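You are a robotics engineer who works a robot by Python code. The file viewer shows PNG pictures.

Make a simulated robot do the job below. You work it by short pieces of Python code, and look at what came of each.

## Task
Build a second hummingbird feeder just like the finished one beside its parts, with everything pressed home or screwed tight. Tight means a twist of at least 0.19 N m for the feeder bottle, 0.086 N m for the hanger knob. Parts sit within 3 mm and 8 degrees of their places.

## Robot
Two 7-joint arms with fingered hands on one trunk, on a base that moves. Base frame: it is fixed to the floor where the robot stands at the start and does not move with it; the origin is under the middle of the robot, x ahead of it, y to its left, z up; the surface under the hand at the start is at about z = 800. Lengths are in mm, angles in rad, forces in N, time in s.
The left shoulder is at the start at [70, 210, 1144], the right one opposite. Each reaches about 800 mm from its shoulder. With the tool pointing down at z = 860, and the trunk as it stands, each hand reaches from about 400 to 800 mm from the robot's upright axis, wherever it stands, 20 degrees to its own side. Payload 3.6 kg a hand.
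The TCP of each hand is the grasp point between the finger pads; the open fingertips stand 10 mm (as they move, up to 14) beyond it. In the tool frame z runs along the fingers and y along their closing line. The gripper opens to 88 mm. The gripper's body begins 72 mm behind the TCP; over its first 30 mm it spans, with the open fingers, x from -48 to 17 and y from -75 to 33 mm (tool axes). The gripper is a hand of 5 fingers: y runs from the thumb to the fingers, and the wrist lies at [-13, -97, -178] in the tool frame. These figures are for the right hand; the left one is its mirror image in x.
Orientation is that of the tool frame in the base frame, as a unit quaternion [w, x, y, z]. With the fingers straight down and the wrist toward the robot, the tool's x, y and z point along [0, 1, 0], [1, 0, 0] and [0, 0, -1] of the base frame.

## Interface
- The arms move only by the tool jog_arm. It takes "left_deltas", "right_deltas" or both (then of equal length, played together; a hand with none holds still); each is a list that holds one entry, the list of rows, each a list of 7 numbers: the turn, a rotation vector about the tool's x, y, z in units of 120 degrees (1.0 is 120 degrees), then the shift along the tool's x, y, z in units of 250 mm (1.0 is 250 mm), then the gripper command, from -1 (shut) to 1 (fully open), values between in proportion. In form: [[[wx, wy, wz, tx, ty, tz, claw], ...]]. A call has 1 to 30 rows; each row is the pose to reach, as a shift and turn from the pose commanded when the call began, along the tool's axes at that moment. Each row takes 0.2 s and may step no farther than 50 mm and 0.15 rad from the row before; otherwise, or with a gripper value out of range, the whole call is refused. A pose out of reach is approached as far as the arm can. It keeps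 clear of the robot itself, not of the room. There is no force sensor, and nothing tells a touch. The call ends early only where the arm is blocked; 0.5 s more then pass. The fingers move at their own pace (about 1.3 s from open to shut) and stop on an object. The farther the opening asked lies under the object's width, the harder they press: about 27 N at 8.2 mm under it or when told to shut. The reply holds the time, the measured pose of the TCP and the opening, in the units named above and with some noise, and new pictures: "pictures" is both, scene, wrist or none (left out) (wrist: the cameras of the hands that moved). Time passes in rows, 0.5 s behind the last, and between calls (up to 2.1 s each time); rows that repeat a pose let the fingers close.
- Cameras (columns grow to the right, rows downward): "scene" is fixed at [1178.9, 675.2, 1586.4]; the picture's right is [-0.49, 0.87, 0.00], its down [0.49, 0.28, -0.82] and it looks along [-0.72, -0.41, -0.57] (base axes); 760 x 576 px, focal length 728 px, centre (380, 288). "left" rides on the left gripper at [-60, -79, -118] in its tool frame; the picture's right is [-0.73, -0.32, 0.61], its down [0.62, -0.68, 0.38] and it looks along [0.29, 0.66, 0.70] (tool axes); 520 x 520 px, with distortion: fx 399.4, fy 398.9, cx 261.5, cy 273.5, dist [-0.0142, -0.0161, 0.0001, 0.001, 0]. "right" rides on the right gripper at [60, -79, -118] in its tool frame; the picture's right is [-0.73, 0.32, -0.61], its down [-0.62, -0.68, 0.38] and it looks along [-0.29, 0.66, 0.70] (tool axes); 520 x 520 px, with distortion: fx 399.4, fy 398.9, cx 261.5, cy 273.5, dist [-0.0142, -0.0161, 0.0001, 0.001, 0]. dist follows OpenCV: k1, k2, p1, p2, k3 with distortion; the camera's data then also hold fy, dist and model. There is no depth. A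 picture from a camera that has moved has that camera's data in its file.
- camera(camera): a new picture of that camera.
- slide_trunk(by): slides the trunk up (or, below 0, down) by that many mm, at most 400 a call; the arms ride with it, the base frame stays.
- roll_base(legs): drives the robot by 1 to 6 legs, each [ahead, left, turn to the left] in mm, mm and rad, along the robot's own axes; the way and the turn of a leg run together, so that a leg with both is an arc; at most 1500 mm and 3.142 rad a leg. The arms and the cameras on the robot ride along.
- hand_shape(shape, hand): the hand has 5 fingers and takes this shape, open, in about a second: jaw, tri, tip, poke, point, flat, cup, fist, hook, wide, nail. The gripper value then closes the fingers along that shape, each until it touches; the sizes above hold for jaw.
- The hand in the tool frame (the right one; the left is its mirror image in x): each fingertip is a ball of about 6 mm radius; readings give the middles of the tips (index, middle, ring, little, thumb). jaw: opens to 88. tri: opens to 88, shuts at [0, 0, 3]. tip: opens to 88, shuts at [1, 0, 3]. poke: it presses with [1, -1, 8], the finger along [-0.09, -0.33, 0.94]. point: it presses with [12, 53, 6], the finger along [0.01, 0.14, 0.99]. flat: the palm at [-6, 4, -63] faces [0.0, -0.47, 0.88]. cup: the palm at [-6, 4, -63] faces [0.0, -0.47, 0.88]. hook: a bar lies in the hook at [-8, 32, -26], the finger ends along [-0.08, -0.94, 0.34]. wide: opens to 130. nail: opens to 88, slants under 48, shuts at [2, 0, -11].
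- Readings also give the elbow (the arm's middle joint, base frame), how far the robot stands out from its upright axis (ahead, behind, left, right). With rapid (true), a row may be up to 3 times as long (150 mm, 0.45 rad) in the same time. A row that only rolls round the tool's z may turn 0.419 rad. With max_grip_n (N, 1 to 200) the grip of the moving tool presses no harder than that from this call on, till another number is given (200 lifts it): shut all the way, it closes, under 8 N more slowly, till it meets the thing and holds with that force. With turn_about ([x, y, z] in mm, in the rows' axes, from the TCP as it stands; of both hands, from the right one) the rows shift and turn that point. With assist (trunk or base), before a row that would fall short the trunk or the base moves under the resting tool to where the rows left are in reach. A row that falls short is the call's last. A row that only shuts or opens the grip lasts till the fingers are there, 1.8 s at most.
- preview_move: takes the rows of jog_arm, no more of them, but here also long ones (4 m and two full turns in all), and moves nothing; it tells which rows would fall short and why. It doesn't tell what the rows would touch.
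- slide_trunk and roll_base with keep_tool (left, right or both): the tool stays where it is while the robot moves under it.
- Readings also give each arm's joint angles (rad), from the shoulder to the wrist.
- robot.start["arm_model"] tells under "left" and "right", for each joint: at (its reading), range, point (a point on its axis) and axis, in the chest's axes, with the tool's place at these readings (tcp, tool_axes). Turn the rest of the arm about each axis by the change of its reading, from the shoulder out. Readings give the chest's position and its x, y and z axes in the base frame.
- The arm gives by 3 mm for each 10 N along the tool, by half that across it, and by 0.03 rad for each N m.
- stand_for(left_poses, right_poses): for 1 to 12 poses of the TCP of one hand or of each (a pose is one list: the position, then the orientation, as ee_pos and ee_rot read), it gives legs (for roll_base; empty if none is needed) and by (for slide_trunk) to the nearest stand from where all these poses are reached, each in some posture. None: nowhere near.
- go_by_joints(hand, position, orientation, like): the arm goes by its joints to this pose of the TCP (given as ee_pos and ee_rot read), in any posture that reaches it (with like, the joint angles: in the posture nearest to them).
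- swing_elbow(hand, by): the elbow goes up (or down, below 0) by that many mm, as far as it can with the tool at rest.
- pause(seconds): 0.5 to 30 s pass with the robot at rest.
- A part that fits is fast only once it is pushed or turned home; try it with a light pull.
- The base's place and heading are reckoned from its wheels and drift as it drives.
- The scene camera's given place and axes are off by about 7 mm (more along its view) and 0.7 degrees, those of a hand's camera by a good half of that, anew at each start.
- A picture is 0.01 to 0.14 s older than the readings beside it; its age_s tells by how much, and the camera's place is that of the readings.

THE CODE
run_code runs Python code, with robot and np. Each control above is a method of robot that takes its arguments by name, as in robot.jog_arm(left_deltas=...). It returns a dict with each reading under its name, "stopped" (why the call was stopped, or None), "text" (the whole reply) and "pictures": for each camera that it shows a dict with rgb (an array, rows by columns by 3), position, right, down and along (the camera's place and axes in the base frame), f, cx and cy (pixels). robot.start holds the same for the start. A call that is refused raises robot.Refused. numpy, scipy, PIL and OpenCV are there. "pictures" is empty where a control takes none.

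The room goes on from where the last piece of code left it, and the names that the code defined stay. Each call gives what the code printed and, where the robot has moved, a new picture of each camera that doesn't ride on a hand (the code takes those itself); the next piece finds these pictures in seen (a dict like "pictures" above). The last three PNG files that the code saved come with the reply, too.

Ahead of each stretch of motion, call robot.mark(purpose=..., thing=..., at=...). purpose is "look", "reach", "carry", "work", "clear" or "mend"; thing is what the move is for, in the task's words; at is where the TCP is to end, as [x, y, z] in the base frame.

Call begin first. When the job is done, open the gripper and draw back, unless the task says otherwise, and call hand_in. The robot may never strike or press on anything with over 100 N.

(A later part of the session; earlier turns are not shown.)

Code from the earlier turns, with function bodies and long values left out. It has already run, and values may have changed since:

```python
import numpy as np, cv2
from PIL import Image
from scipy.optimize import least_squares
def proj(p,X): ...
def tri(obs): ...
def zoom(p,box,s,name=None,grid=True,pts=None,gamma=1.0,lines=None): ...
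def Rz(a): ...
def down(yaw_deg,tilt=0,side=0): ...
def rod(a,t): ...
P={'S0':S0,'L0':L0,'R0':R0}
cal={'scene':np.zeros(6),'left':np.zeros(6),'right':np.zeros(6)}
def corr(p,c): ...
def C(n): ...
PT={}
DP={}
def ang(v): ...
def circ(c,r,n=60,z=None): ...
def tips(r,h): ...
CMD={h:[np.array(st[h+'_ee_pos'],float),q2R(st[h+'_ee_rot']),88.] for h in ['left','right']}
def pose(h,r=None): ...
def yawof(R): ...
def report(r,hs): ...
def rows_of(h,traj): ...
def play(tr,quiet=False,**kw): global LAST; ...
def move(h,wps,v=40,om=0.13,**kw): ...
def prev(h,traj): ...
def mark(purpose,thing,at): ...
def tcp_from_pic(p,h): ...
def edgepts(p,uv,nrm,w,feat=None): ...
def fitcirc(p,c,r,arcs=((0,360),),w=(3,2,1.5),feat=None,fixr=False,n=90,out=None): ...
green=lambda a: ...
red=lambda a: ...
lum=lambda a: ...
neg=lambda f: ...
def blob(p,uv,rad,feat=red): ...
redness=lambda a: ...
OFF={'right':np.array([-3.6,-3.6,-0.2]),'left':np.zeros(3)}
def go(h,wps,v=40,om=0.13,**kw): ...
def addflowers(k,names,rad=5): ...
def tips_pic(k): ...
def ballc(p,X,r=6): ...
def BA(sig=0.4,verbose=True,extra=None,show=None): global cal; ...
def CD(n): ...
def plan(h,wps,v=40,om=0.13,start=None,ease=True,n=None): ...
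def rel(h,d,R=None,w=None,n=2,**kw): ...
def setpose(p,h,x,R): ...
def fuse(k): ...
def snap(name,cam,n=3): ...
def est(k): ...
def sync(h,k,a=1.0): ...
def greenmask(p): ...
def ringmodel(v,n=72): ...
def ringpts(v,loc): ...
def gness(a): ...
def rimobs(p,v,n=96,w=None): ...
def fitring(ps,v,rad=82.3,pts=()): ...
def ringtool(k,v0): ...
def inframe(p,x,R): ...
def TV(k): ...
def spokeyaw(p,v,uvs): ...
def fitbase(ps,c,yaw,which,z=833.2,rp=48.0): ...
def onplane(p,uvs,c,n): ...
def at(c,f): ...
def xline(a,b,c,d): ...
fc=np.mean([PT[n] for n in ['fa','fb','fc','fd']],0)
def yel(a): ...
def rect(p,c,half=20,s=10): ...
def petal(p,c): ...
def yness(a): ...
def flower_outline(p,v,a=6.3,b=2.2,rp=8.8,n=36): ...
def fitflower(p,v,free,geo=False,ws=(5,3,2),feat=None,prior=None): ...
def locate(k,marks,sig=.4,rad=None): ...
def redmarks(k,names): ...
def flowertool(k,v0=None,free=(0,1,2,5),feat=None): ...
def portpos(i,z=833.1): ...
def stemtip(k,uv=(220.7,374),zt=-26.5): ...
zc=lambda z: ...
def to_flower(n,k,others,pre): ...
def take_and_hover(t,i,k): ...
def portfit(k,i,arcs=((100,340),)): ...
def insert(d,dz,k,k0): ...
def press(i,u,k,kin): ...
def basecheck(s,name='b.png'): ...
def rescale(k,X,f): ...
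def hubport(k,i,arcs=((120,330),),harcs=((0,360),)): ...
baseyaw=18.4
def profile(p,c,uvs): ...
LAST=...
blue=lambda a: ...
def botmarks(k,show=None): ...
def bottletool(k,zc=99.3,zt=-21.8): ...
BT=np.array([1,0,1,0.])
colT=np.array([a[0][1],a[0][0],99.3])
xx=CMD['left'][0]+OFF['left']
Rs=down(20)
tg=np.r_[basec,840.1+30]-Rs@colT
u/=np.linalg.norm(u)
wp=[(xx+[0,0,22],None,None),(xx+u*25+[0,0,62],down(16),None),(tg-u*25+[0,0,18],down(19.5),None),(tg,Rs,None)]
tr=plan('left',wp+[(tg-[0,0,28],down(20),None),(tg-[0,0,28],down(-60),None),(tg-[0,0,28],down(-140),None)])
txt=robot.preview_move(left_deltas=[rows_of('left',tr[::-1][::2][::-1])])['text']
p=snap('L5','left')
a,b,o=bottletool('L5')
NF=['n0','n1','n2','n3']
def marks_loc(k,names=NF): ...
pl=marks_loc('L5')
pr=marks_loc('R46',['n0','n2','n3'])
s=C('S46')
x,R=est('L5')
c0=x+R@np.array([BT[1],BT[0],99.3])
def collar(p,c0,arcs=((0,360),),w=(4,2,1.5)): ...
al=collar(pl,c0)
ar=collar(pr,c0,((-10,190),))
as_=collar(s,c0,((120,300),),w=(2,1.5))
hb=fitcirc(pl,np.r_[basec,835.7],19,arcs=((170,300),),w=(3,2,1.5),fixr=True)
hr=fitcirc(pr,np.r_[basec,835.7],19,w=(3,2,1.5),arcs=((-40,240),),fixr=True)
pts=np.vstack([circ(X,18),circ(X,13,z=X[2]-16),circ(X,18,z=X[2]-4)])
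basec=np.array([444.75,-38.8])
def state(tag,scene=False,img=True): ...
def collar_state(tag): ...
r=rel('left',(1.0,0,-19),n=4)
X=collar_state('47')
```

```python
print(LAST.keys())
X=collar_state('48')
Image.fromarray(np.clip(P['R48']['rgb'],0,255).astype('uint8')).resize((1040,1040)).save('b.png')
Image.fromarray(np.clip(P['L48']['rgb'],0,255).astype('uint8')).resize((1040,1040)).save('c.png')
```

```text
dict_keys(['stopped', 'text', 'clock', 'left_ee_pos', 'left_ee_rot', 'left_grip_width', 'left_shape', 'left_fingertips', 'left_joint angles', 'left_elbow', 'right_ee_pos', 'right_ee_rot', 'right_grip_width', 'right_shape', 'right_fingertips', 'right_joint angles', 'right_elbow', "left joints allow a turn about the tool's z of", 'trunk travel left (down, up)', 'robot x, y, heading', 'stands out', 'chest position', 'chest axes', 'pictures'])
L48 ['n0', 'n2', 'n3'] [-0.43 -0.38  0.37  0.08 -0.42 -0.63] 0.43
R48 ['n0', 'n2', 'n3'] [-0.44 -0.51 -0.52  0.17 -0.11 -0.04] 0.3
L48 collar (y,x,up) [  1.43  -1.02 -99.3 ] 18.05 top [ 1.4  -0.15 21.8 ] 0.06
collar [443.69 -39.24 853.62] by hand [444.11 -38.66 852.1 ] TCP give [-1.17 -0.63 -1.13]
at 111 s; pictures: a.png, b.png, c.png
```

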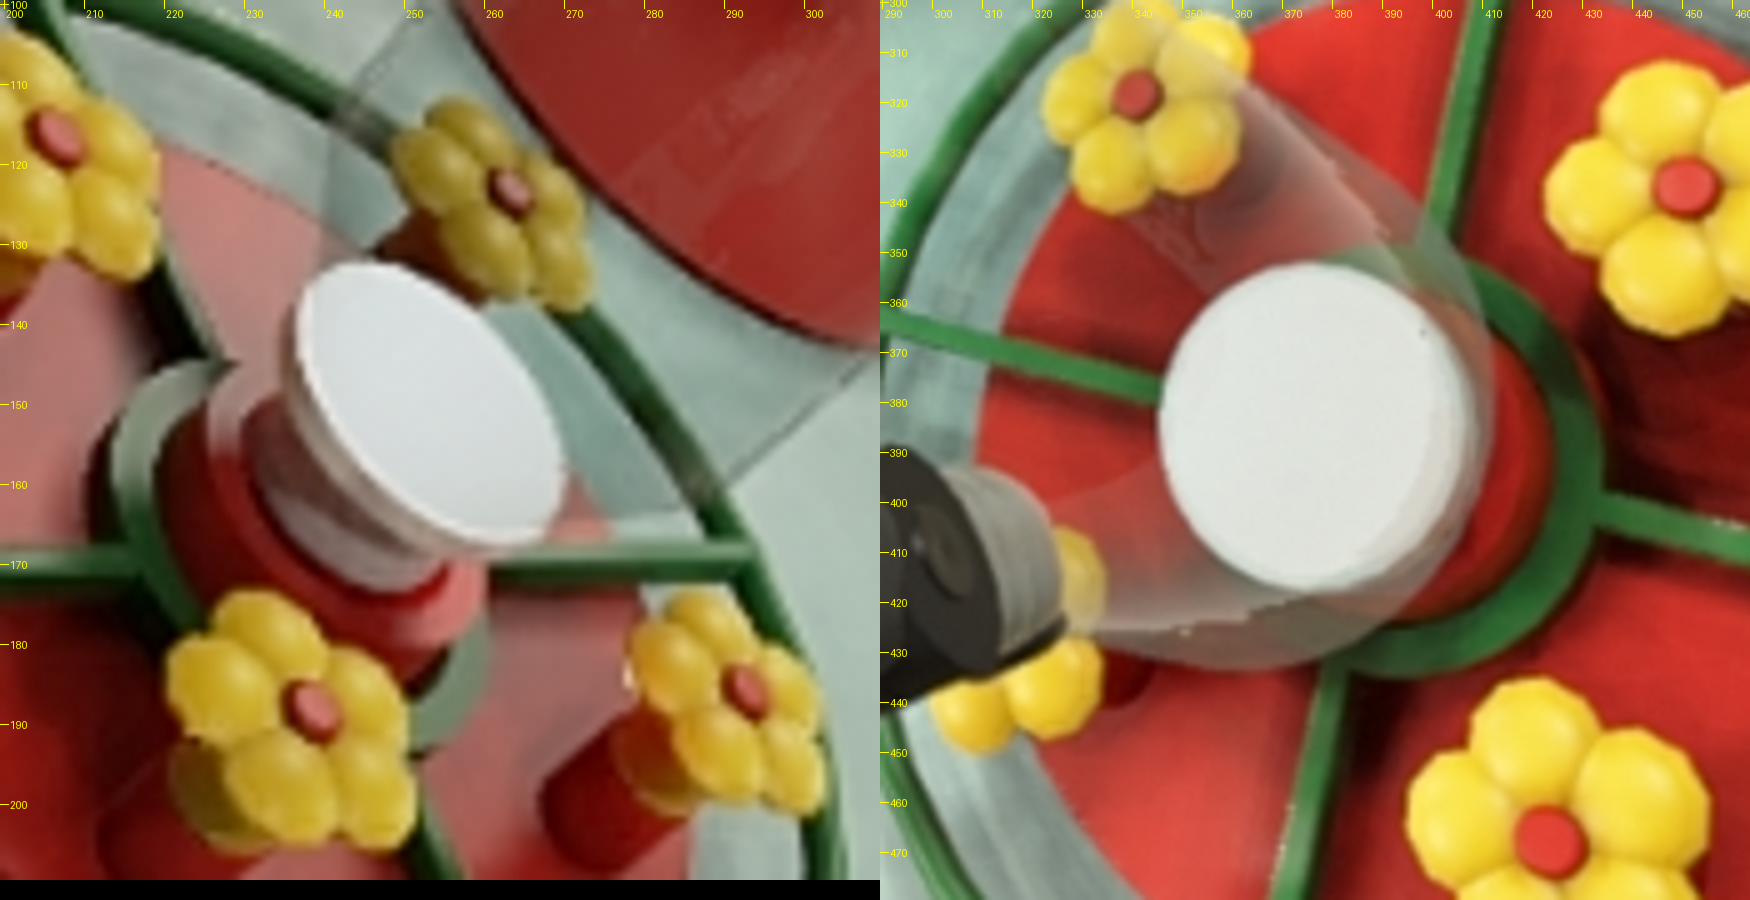

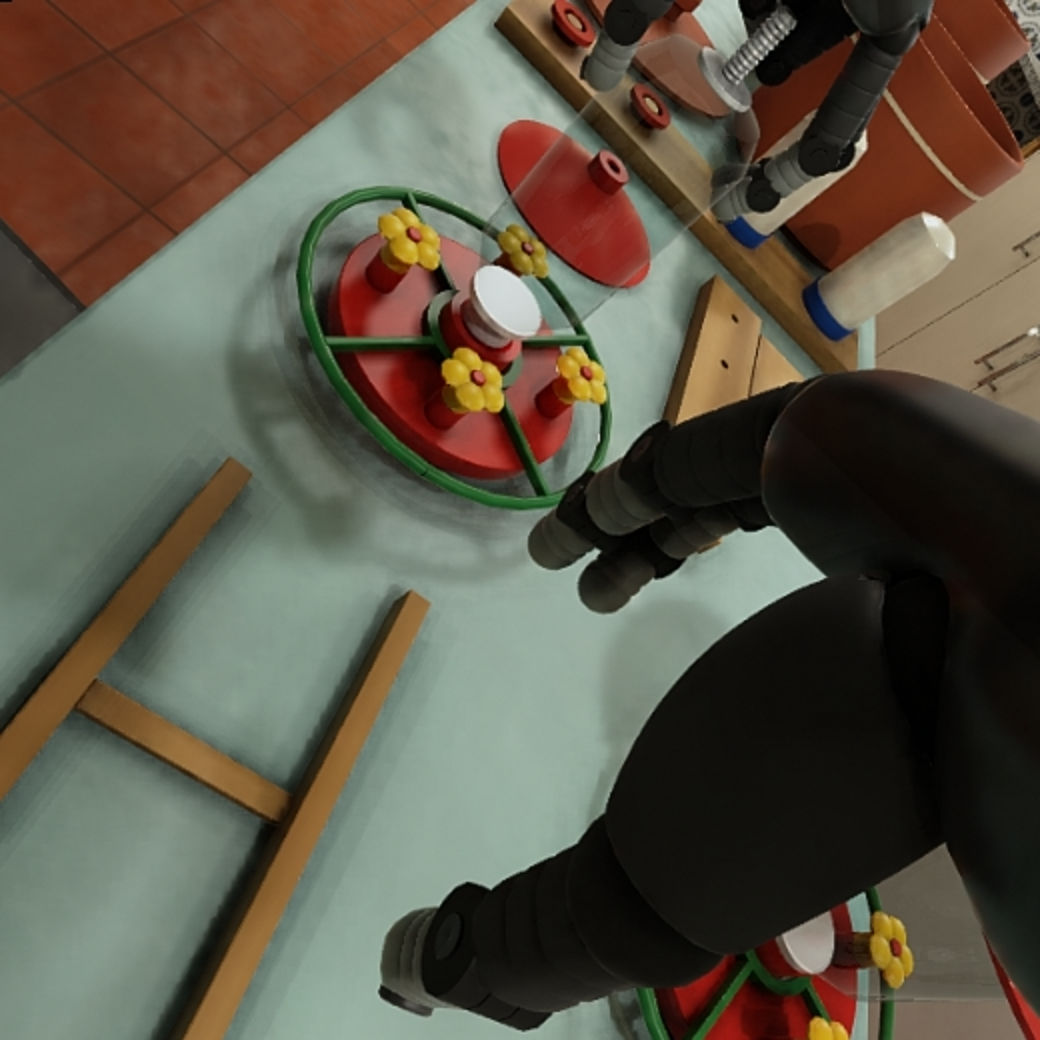

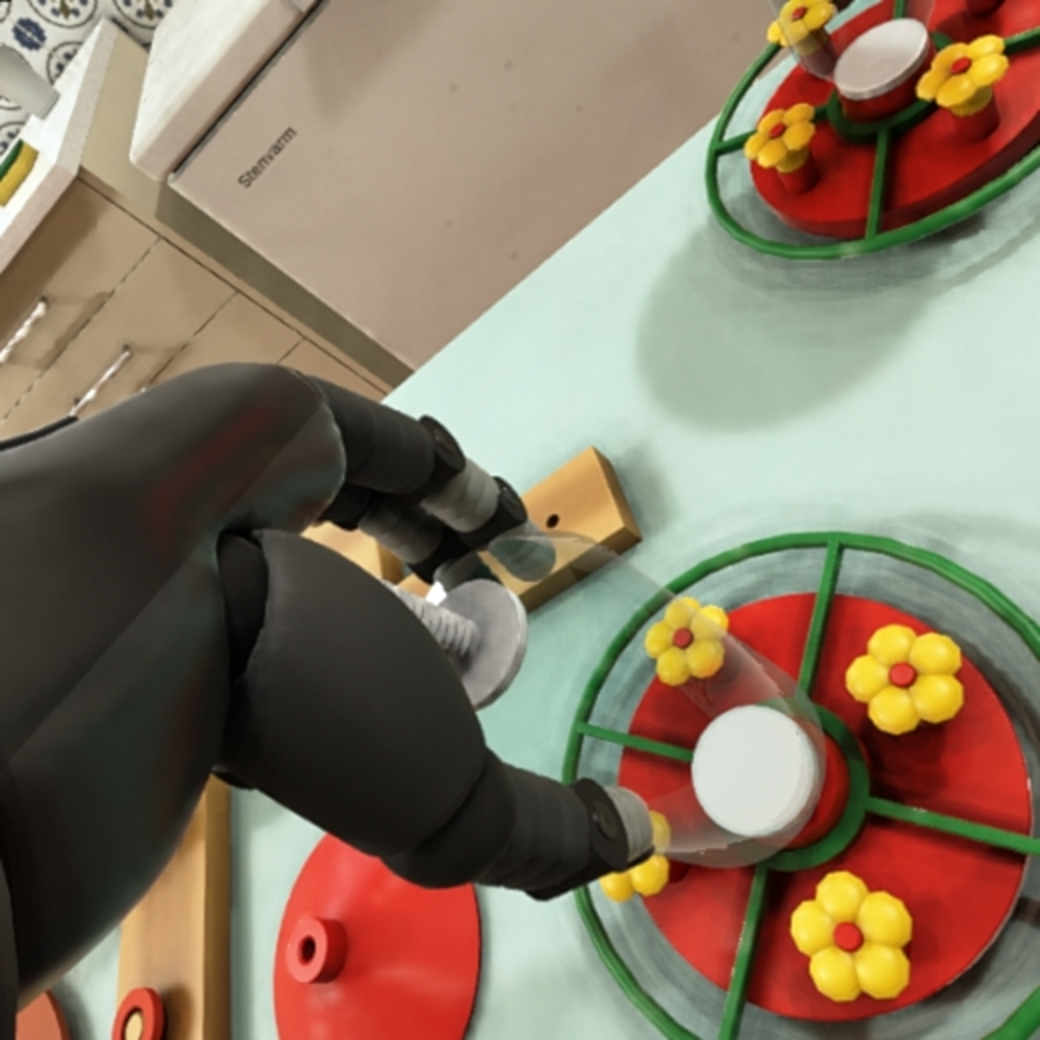

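```python
mark('carry','feeder bottle',[443.5,-38.1,944.5])
x0,R0,w0=CMD['left']
play({'left':[(x0+np.array([0.9,0.3,-1.0]),R0,w0),(x0+np.array([0.9,0.3,-4]),R0,w0),(x0+np.array([0.9,0.3,-7]),R0,w0)]})
X=collar_state('49')
print(LAST["left joints allow a turn about the tool's z of"])
```

```text
left t=112.1 pos [445.  -38.  944.5] yaw 20.2 dpos [ 0.27 -0.56  0.09] drot(mrad) [6. 1. 4.] w 47.3 q [2.15, -0.02, -2.13, 1.94, 1.41, -1.26, 2.29] stopped None
L49 ['n0', 'n2', 'n3'] [ 0.71 -0.36  0.03  0.07  0.17 -0.63] 0.41
R49 ['n0', 'n2', 'n3'] [-0.37 -0.57 -0.52  0.21 -0.04 -0.06] 0.31
L49 collar (y,x,up) [  1.21  -0.6  -99.3 ] 18.04 top [ 1.44 -0.31 21.8 ] 0.05
collar [444.66 -39.04 846.41] by hand [445.07 -38.51 845.05] TCP give [-0.66 -1.11 -1.18]
[1.396, -0.873]
at 112 s; pictures: scene, a.png
```

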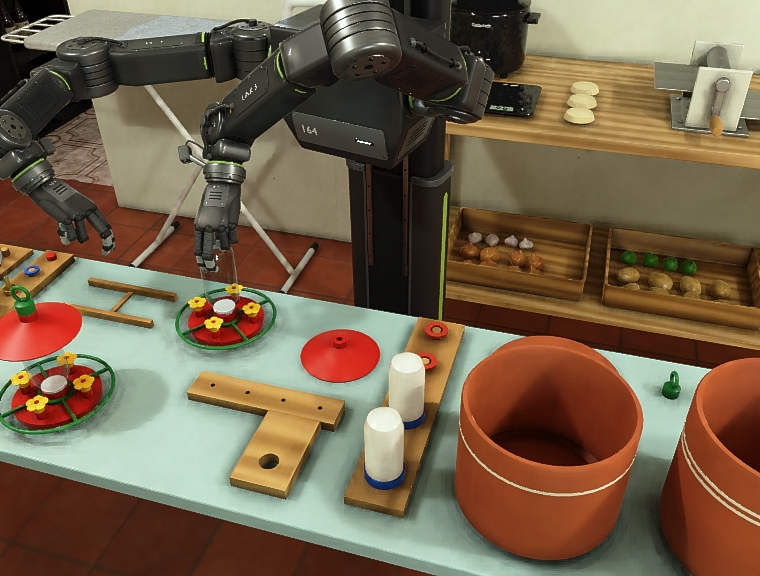

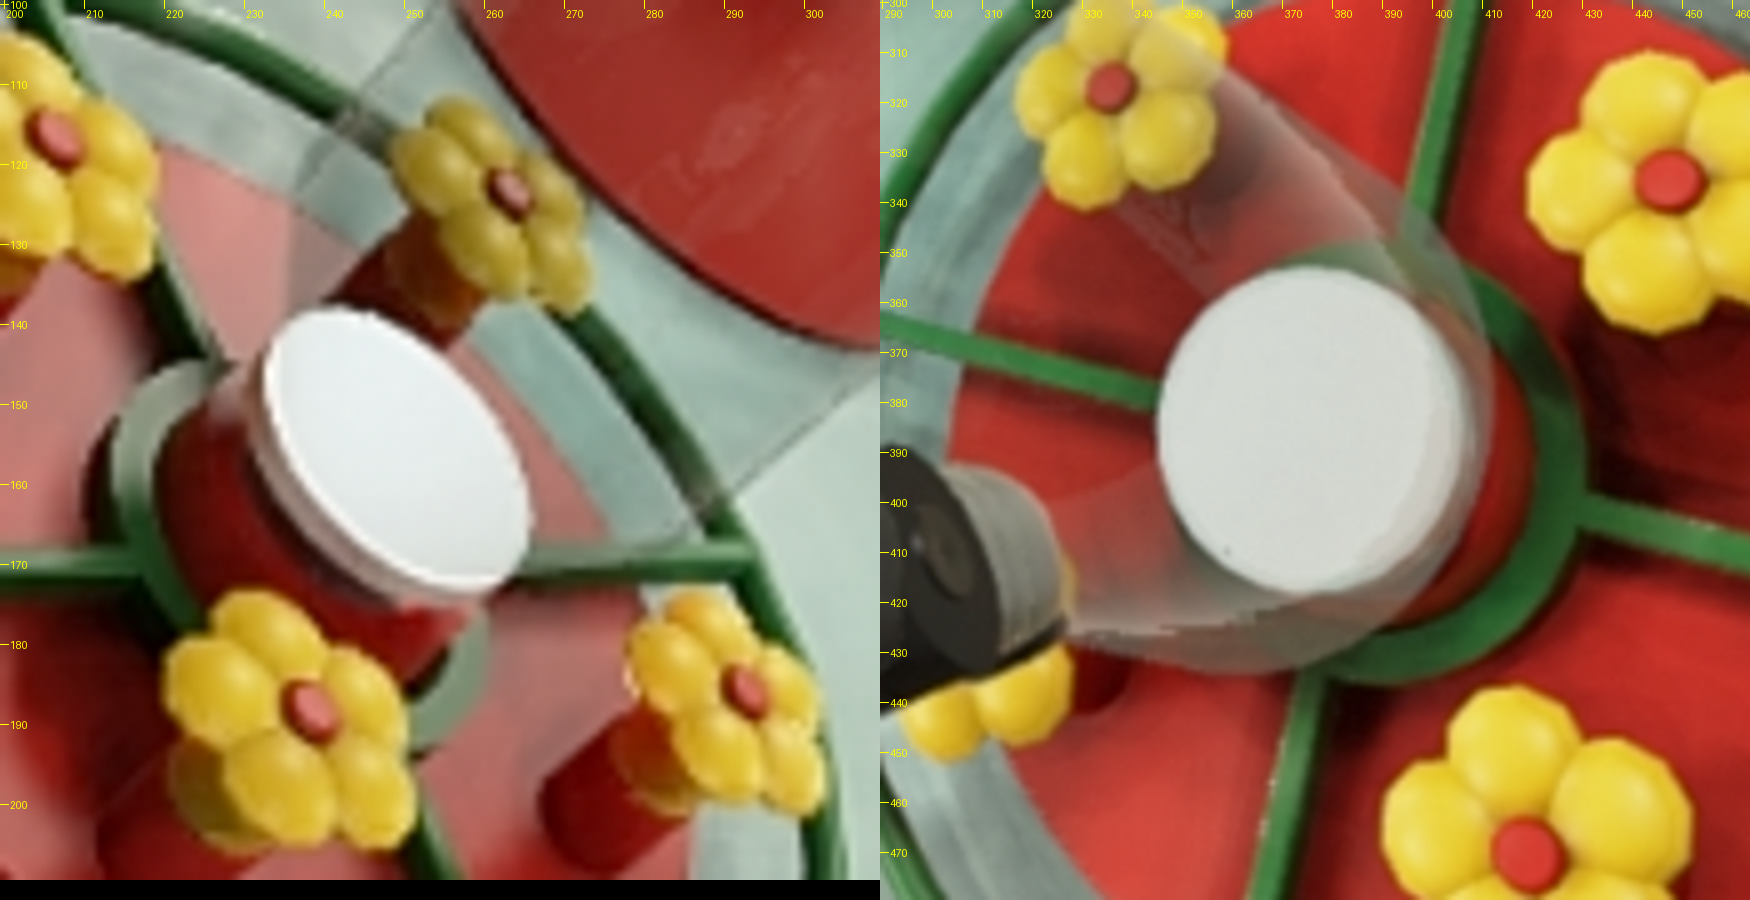

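```python
mark('carry','feeder bottle',[444.4,-38.1,941])
rel('left',[0,0.1,-3.5],n=2)
X=collar_state('50')
```

```text
left t=112.7 pos [444.4 -38.1 942.4] yaw 20.2 dpos [-0.33 -0.76  1.49] drot(mrad) [ 4. -1.  4.] w 47.1 q [2.15, -0.02, -2.13, 1.94, 1.41, -1.26, 2.29] stopped None
L50 ['n0', 'n2', 'n3'] [ 0.14  0.33  0.07 -0.29 -0.13 -0.74] 0.49
R50 ['n0', 'n2', 'n3'] [-0.3  -0.63 -0.54  0.18 -0.09 -0.04] 0.31
L50 collar (y,x,up) [  1.18  -0.47 -99.3 ] 18.08 top [ 1.82 -0.21 21.8 ] 0.04
collar [444.62 -39.07 846.47] by hand [445.27 -38.2  844.21] TCP give [-0.57 -0.95  1.48]
at 113 s; pictures: scene, a.png
```

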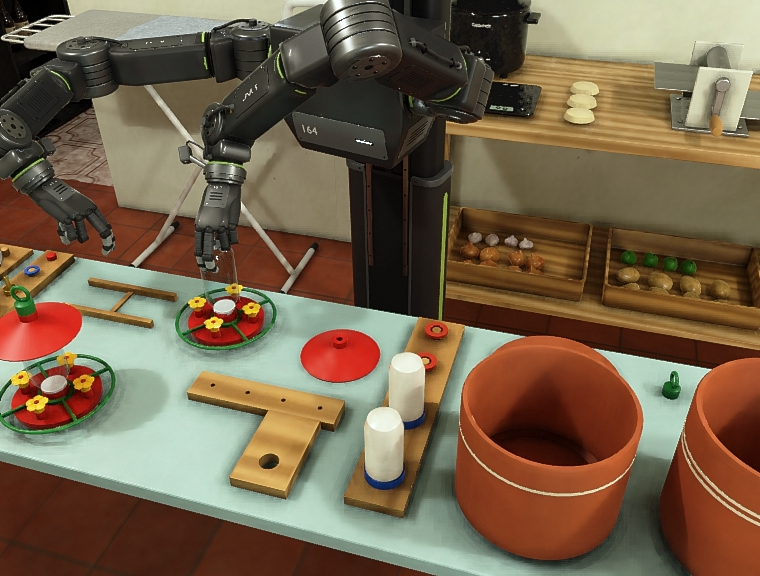

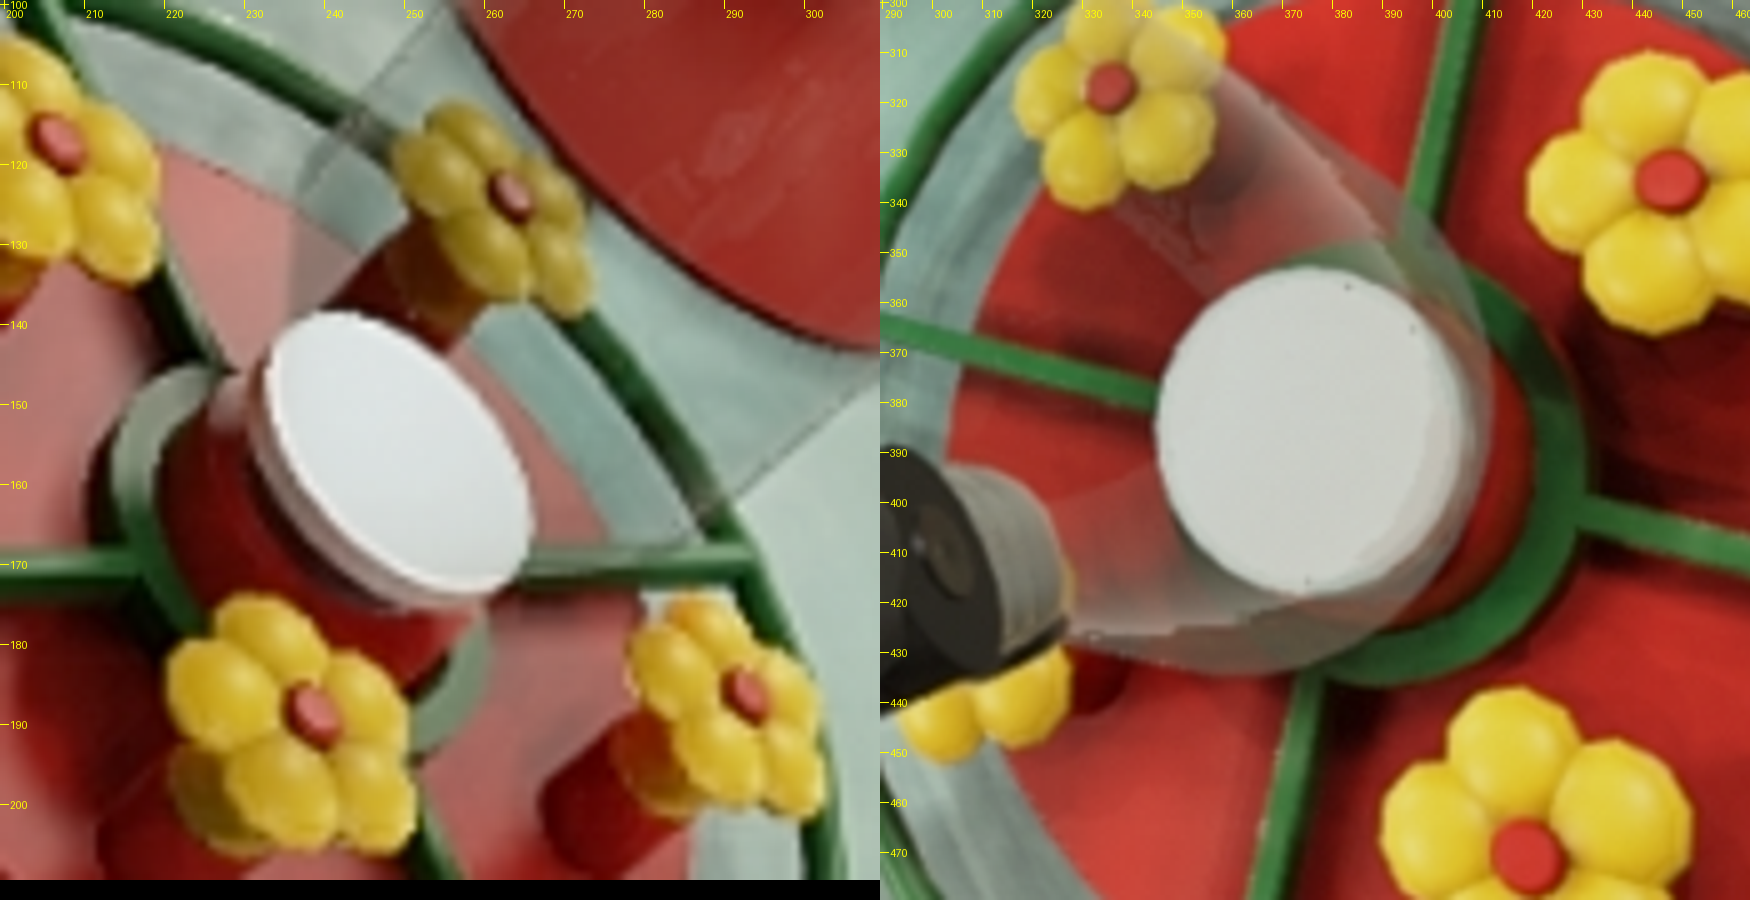

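```python
def twist_traj(h,ax,dyaw,dz=0,step=0.14,w=None,start=None,dxy=(0,0),ease=True):
    """turn about the vertical through the tool point ax=(x,y)"""
    x0,R0,w0=start or CMD[h]; a=np.array([ax[0],ax[1],0.]); c=x0+R0@a
    A=np.radians(dyaw); N=max(1,int(np.ceil(abs(A)/step)))
    while True:
        sp=np.ones(N)
        if ease and N>=4: sp[0]=sp[-1]=0.5
        if abs(A)/sp.sum()<=step+1e-9: break
        N+=1
    s=np.cumsum(sp)/sp.sum(); out=[]
    for t in s:
        R=Rz(A*t)@R0; out.append((c+np.array([dxy[0],dxy[1],dz])*t-R@a,R,w0 if w is None else w))
    return out
AX=(-0.4,1.3)
tr=twist_traj('left',AX,-160,-1.3,step=0.26)
print(len(tr)); prev('left',tr)
mark('work','feeder bottle',tr[-1][0])
try:
    play({'left':tr})
except robot.Refused as e:
    print('refused',e)
    tr=twist_traj('left',AX,-160,-1.3,step=0.146); play({'left':tr})
snap('L51','left',2); snap('R51','right',3)
Image.fromarray(np.clip(P['R51']['rgb'],0,255).astype('uint8')).resize((1040,1040)).save('b.png')
Image.fromarray(np.clip(P['L51']['rgb'],0,255).astype('uint8')).resize((1040,1040)).save('c.png')
```

```text
12
every row is in reach
left fingertips at the last pose, as now bent (base frame): [[418.0, -51.0, 937.0], [429.0, -61.0, 937.0], [464.0, -50.0, 994.0], [471.0, -57.0, 999.0], [470.0, -16.0, 937.0]]
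left t=115.5 pos [447.3 -37.8 942.2] yaw -139.6 dpos [-0.04 -1.06  2.59] drot(mrad) [-1.  3.  6.] w 45.6 q [1.64, 0.27, -1.73, 1.39, 2.31, -1.32, -1.45] stopped None
at 116 s; pictures: scene, b.png, c.png
```

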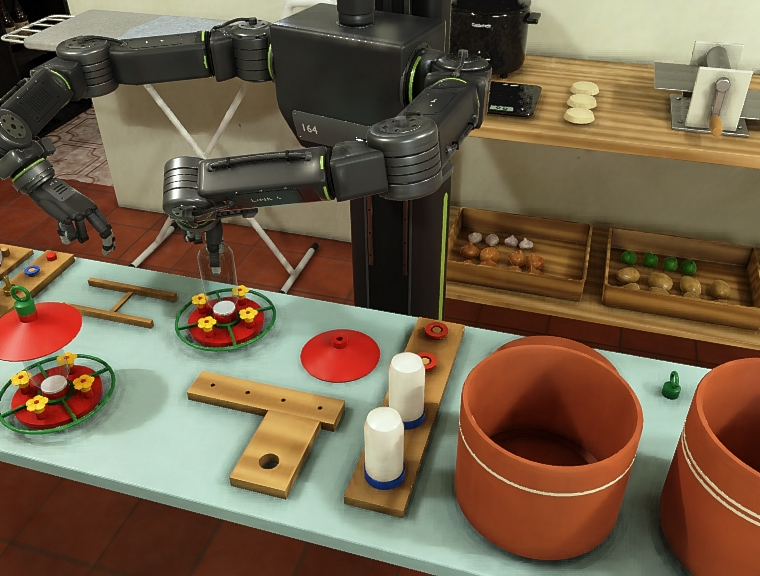

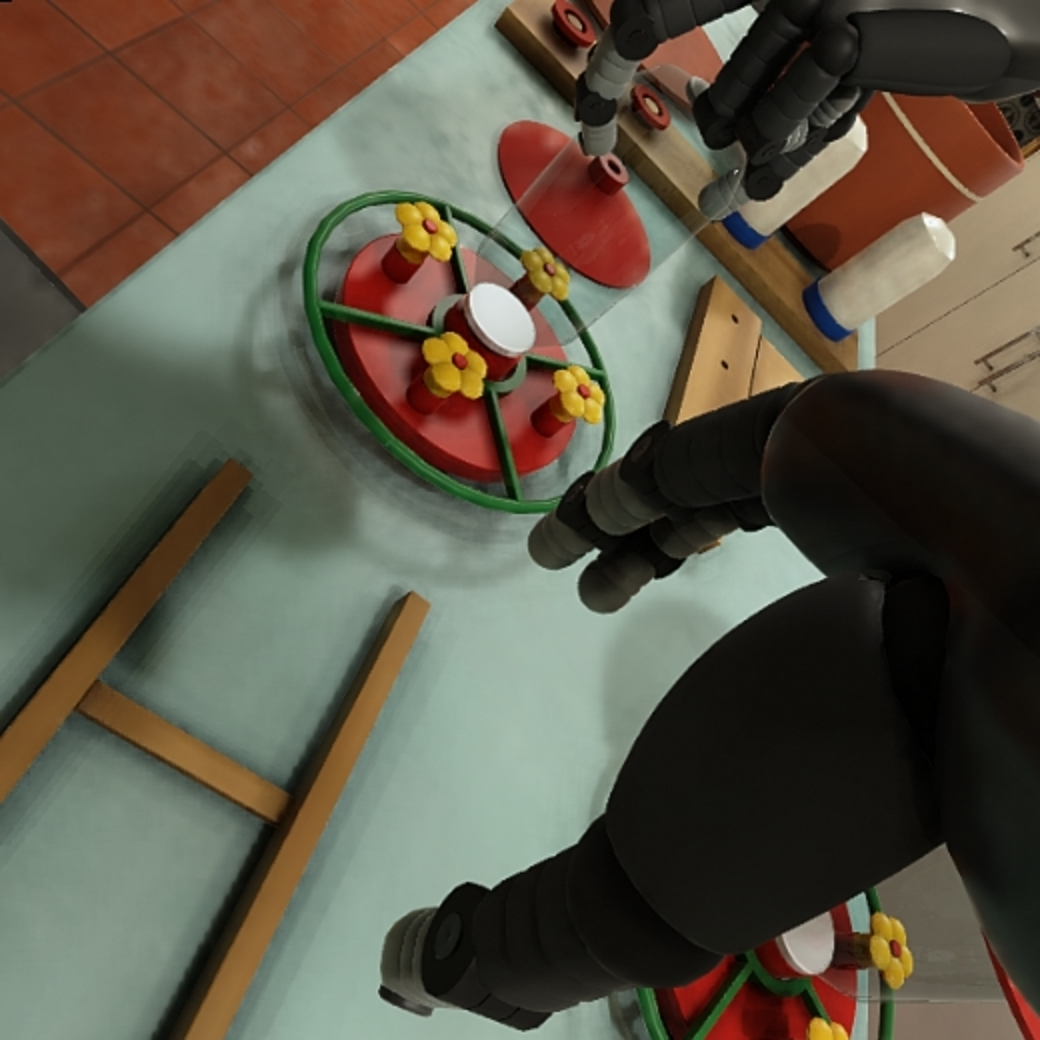

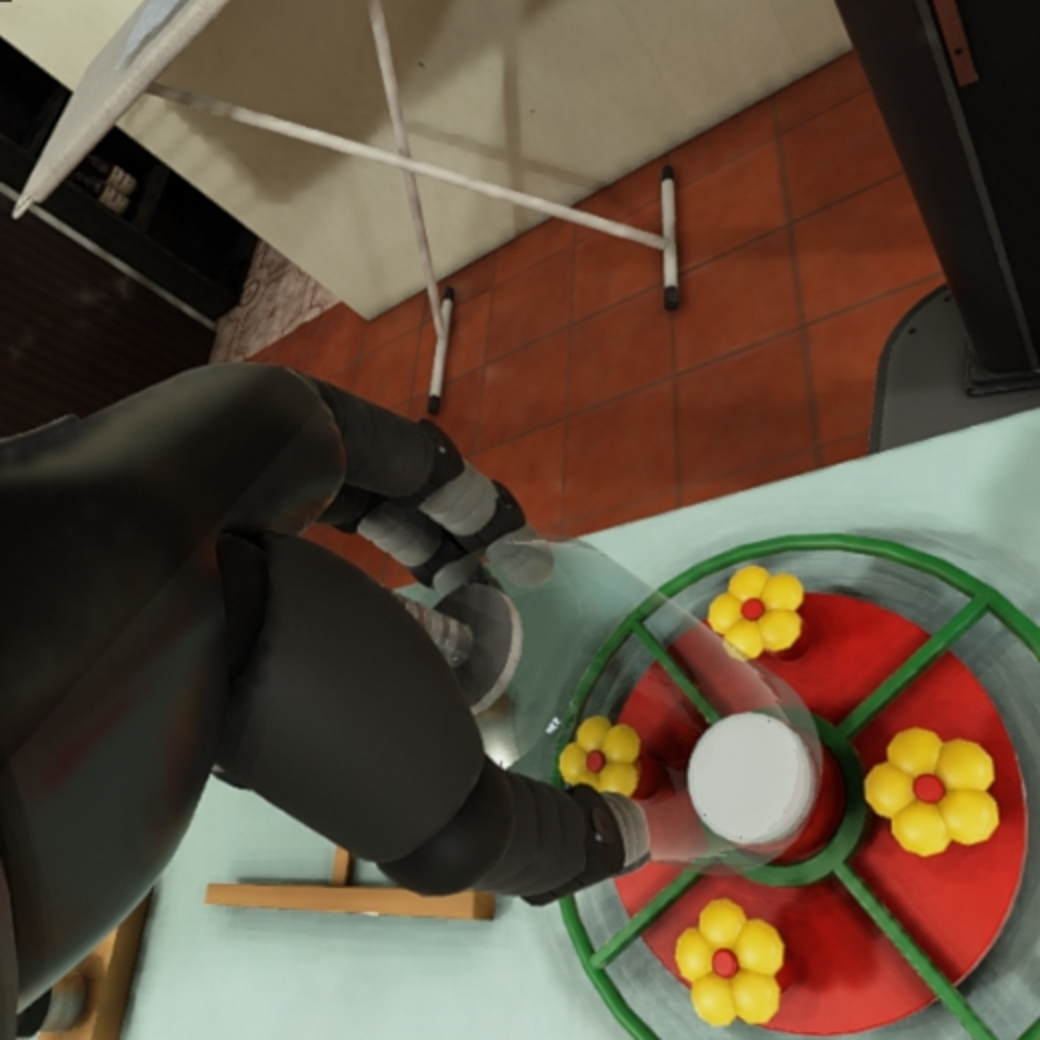

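```python
print([PT['n%d'%i] for i in range(4)])
print(DP['R50'], [ (P[k]['position'],P[k]['along']) for k in ['R49','R50','R51']])
W=Image.new('RGB',(1760,900)); W.paste(zoom(C('R50'),(190,90,300,210),7,gamma=.85),(0,0)); W.paste(zoom(C('R51'),(190,90,310,220),7,gamma=.85),(880,0)); W.save('a.png')
```

```text
[array([490.11, -23.72, 849.25]), array([429.71,   6.79, 849.26]), array([399.16, -54.07, 849.19]), array([460.02, -84.67, 848.75])]
[-0.3  -0.63 -0.54  0.18 -0.09 -0.04] [(array([ 468.97, -341.28, 1061.62]), array([ 0.17,  0.7 , -0.7 ])), (array([ 468.47, -341.38, 1061.87]), array([ 0.17,  0.7 , -0.69])), (array([ 468.57, -341.13, 1061.82]), array([ 0.17,  0.7 , -0.7 ]))]
at 116 s; pictures: a.png
```

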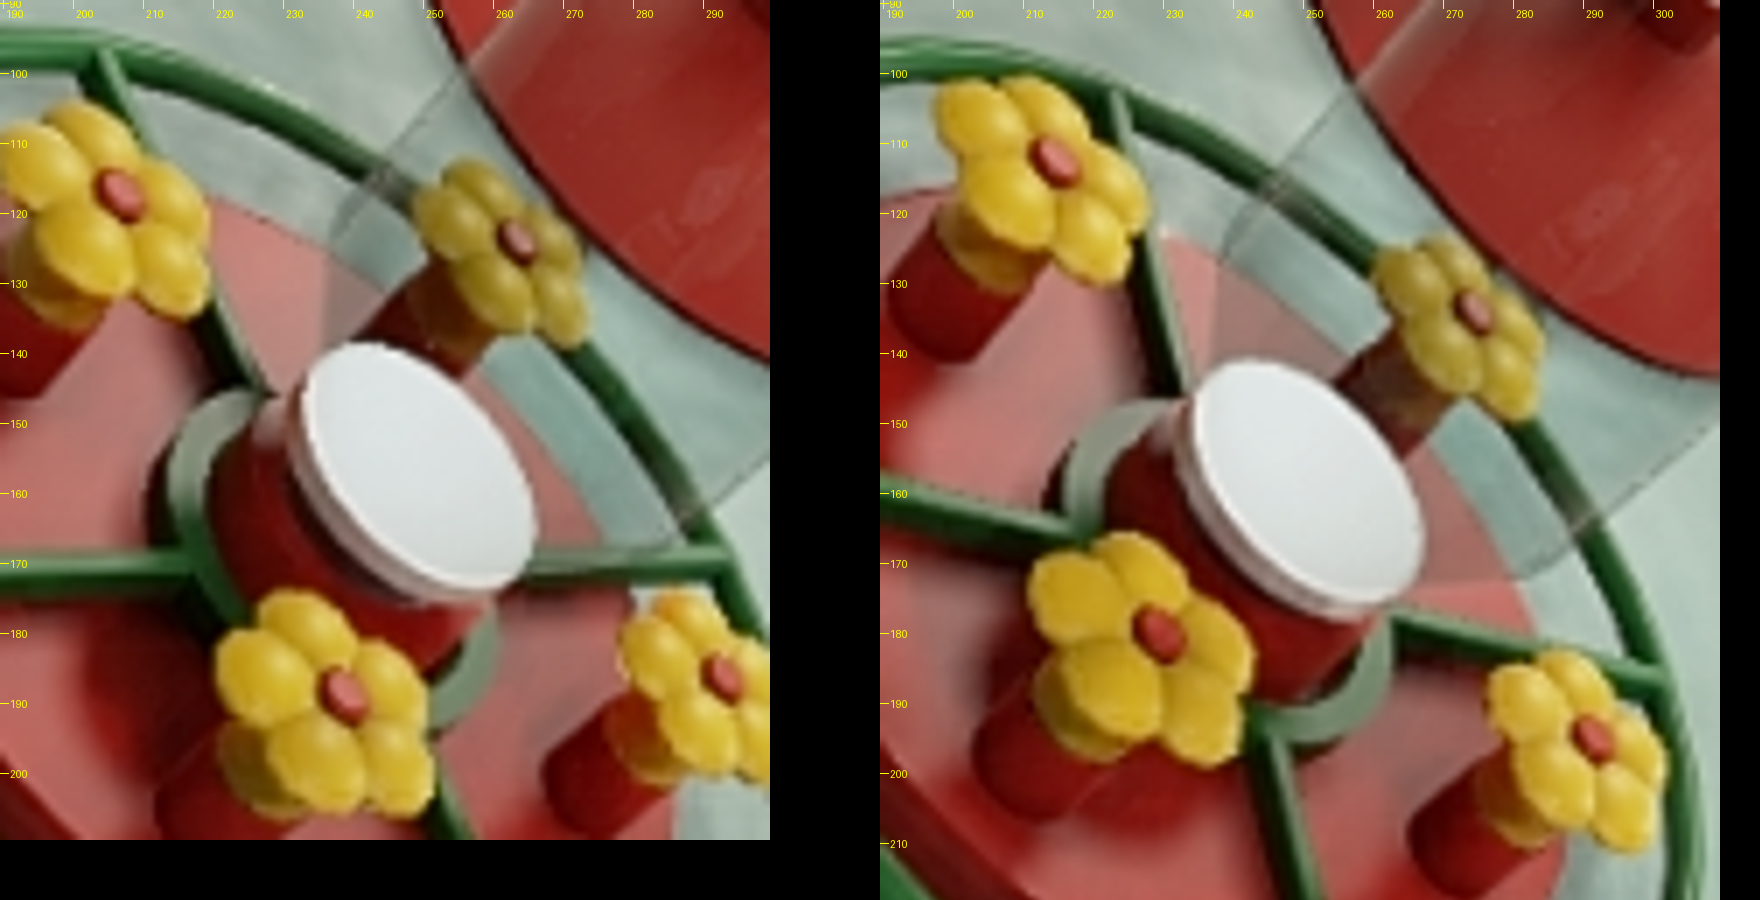

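```python
N0=np.array([PT['n%d'%i] for i in range(4)]); BC0=basec.copy(); BY0=baseyaw
RFIX=CD('R50')
def rfix(k):
    q=dict(P[k])
    for f in ['position','right','down','along']: q[f]=RFIX[f]
    return q
def flowers_at(b):
    R=Rz(np.radians(b[2]-BY0)); return (N0-np.r_[BC0,0])@R.T+np.r_[b[:2],0]
def find_red(p,X,rad0=3):
    uv=proj(p,X); rad=int(5.2*p['f']/((X-p['position'])@p['along'])+1)
    if (uv<rad).any() or (uv>519-rad).any(): return None
    u=blob(p,uv,rad+2,redness); u=blob(p,u,rad,redness); a=p['rgb'][int(u[1]+.5),int(u[0]+.5)].astype(float)
    return u if redness(a)>.15 and np.linalg.norm(u-uv)<6 else None
def yellowness(a): a=a.astype(float); return (np.minimum(a[...,0],a[...,1])-a[...,2])/(a.max(-1)+20)
def base_pose(p,b0,span=40,idx=(0,1,2,3)):
    from scipy.ndimage import map_coordinates as mc
    Y=yellowness(p['rgb']); best=None
    for dy in np.arange(-span,5,1.):
        for dx0 in (-4,-2,0,2,4):
          for dy0 in (-4,-2,0,2,4):
            b=np.array(b0)+[dx0,dy0,dy]; F=flowers_at(b); s=0
            pts=np.vstack([circ(f-[0,0,2],r,10) for f in F for r in (7,11)]); uv=proj(p,pts); s=mc(Y,[uv[:,1],uv[:,0]],order=1).mean()
            uv=proj(p,F); s-=.5*mc(Y,[uv[:,1],uv[:,0]],order=1).mean()
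            if best is None or s>best[0]: best=(s,b)
    b=best[1]
    for it in range(2):
        F=flowers_at(b); m={i:find_red(p,F[i]) for i in idx}; m={i:u for i,u in m.items() if u is not None}
        s=least_squares(lambda b:np.concatenate([proj(p,flowers_at(b)[i])-u for i,u in m.items()]),b,loss='soft_l1',f_scale=.5); b=s.x
    return b,list(m),np.abs(s.fun).max()
def collar_z(p,b,z0,arcs=((-10,190),)):
    a=collar(p,np.r_[b[:2],z0],arcs,w=(3,2,1.5)); uv=a[2]
    s=least_squares(lambda z:proj(p,np.r_[b[:2],z[0]])-uv,[z0]); return s.x[0],s.fun
for k in ['R49','R50','R51']:
    p=rfix(k); b,m,e=base_pose(p,[*BC0,BY0],25); print(k,b,m,round(e,2),collar_z(p,b,845.5), blob(p,proj(p,PT['rooft']),4,neg(lum)))
BP=b
```

```text
R49 [444.27 -38.72  18.54] [0, 1, 2, 3] 0.45 (np.float64(846.3612234289346), array([0.09, 0.09])) [306.62  83.09]
R50 [444.71 -39.04  18.62] [0, 1, 2, 3] 0.5 (np.float64(846.3401444496585), array([0.12, 0.12])) [306.55  83.28]
R51 [446.71 -37.89   4.56] [0, 1, 2, 3] 0.99 (np.float64(844.9925179661836), array([0.19, 0.19])) [306.6   83.16]
at 116 s; pictures: none, as the robot has not moved
```

```python
def setbase(b):
    global basec,baseyaw,BP
    BP=np.array(b); basec=np.array(b[:2]); baseyaw=b[2]; F=flowers_at(b)
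    for i in range(4): PT['n%d'%i]=F[i]
setbase(BP)
pl=marks_loc('L51'); pr=rfix('R51')
W=Image.new('RGB',(1800,900))
pts=lambda p:np.vstack([proj(p,circ(np.r_[basec,818],65,60)),proj(p,circ(np.r_[basec,822.6],85,60))])
W.paste(zoom(pr,(140,85,320,265),5,gamma=.85,pts=pts(pr)),(0,0)); W.paste(zoom(pl,(270,260,520,520),3,gamma=.85,pts=pts(pl)),(920,0)); W.save('a.png')
a=collar(pl,np.r_[basec,845]); print(tri([(pl,a[2]),(pr,collar(pr,np.r_[basec,845],((-10,190),),w=(3,2,1.5))[2])]))
bottletool('L51'); print(est('L51')[0], CMD['left'][0])
print(LAST['chest position'],LAST['right_joint angles'],LAST['right_elbow'],LAST['left_elbow'])
```

```text
L51 ['n0', 'n1', 'n2', 'n3'] [-0.51  1.17  5.39  0.08 -1.39  0.36] 0.79
(array([446.58, -37.97, 845.05]), [array([ 0. , -0.1]), array([0. , 0.1])])
L51 collar (y,x,up) [  0.2    0.99 -99.3 ] 18.11 top [ 0.28  0.2  21.8 ] 0.11
[446.62 -37.75 942.57] [447.34 -36.74 939.61]
[2.2, -1.9, 1142.4] [1.541, 0.972, -1.583, 1.428, 2.192, -1.368, -1.365] [267.8, -445.2, 1134.8] [372.5, 262.6, 1155.7]
at 116 s; pictures: a.png
```

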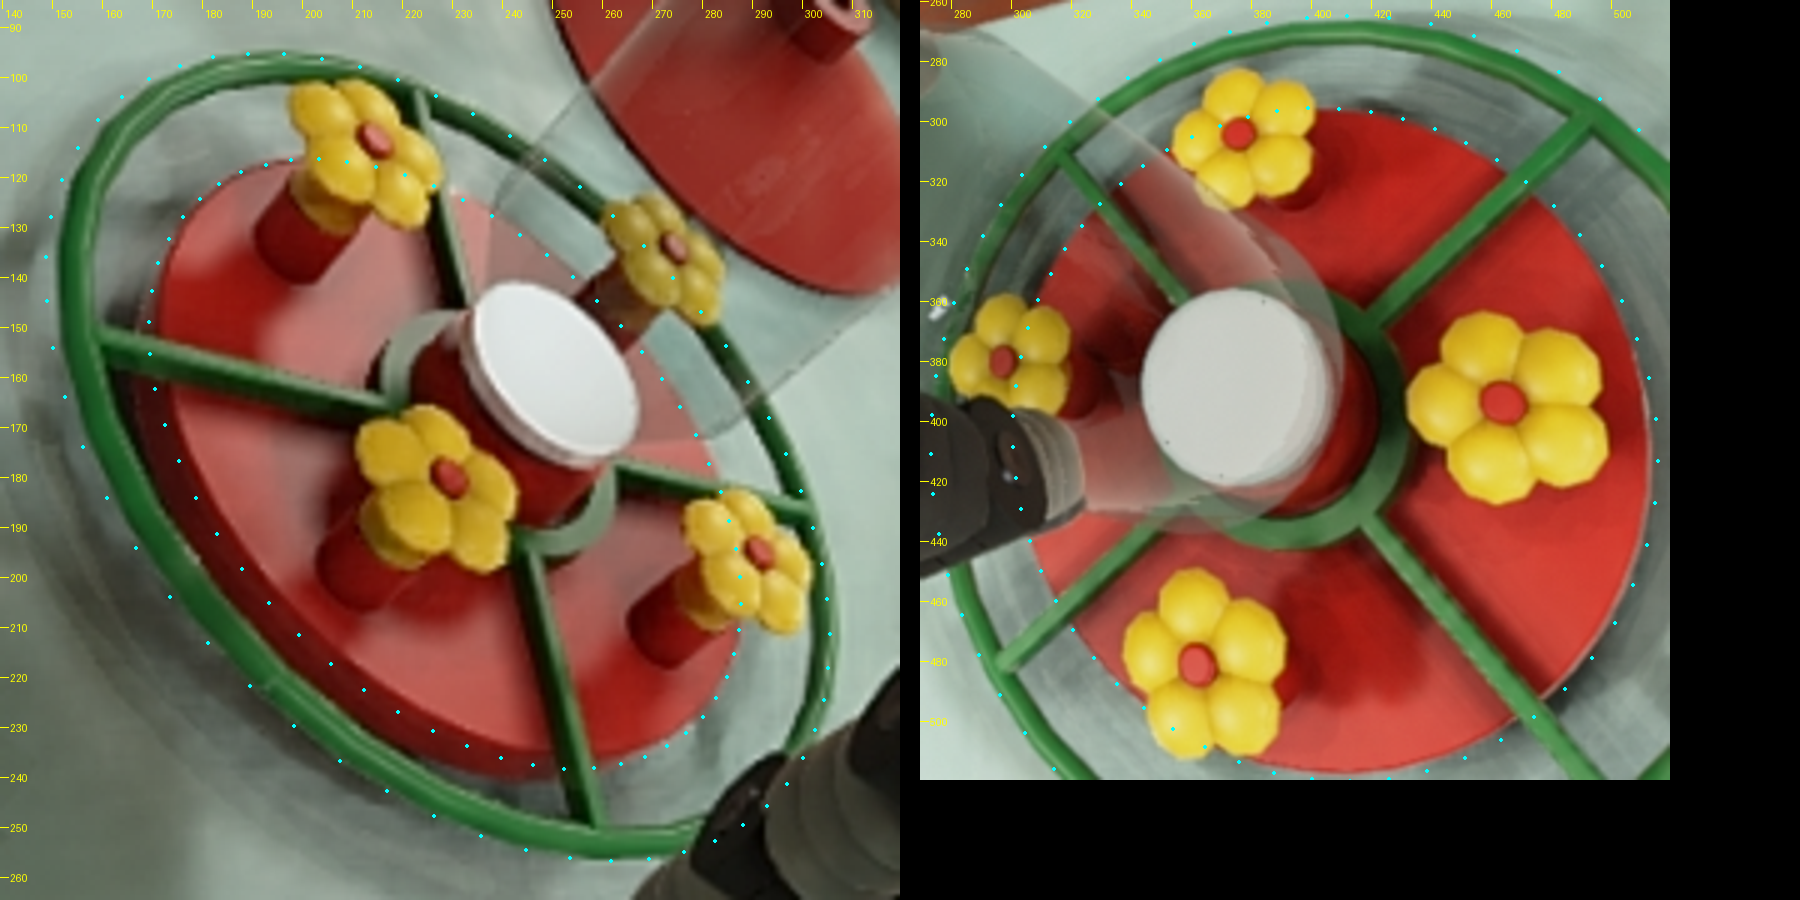

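```python
print(list(P.keys()))
for z in (818,819,820,821):
    a=fitcirc(pl,np.r_[basec,z],63,feat=redness,w=(4,3,2),arcs=((0,360),)); print(z,a[0],round(a[1],2),round(a[3],2))
p=CD('L48'); 
ov=lambda p,c:np.vstack([proj(p,circ(np.r_[c[:2],819.5],63,40)),proj(p,circ(np.r_[c[:2],800],50,60))])
W=Image.new('RGB',(1800,1000))
W.paste(zoom(p,(350,0,520,140),5,gamma=.7,pts=ov(p,fc)),(0,0))
W.paste(zoom(pr,(140,120,300,265),5,gamma=.7,pts=ov(pr,basec)),(900,0)); W.save('a.png')
s=snap('S51','scene',3)
zoom(s,(170,275,285,365),10,'b.png',gamma=.7,pts=ov(s,basec))
```

```text
['S0', 'L0', 'R0', 'R1', 'S1', 'R2', 'S2', 'R3', 'S3', 'R4', 'S4', 'R5', 'S5', 'R6', 'R7', 'R8', 'S8', 'R9', 'R10', 'R11', 'S11', 'R12', 'S12', 'R13', 'R14', 'S14', 'R15', 'R16', 'R17', 'S17', 'R18', 'R19', 'R20', 'R21', 'R22', 'S22', 'R23', 'R24', 'S24', 'R25', 'S25', 'R26', 'S26', 'S27', 'R27', 'S28', 'R28', 'R29', 'R30', 'R31', 'R32', 'R33', 'R34', 'S34', 'R35', 'R36', 'R37', 'R38', 'R39', 'S39', 'R40', 'R41', 'R42', 'R43', 'R44', 'S44', 'L1', 'L2', 'L3', 'S45', 'L4', 'L5', 'R46', 'S46', 'L47', 'R47', 'L48', 'R48', 'L49', 'R49', 'L50', 'R50', 'L51', 'R51']
818 [447.78 -38.16 818.  ] 61.87 0.44
819 [447.87 -37.83 819.  ] 61.64 0.44
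820 [448.27 -37.22 820.  ] 61.14 0.4
821 [448.23 -36.74 821.  ] 60.96 0.34
at 116 s; pictures: a.png, b.png
```

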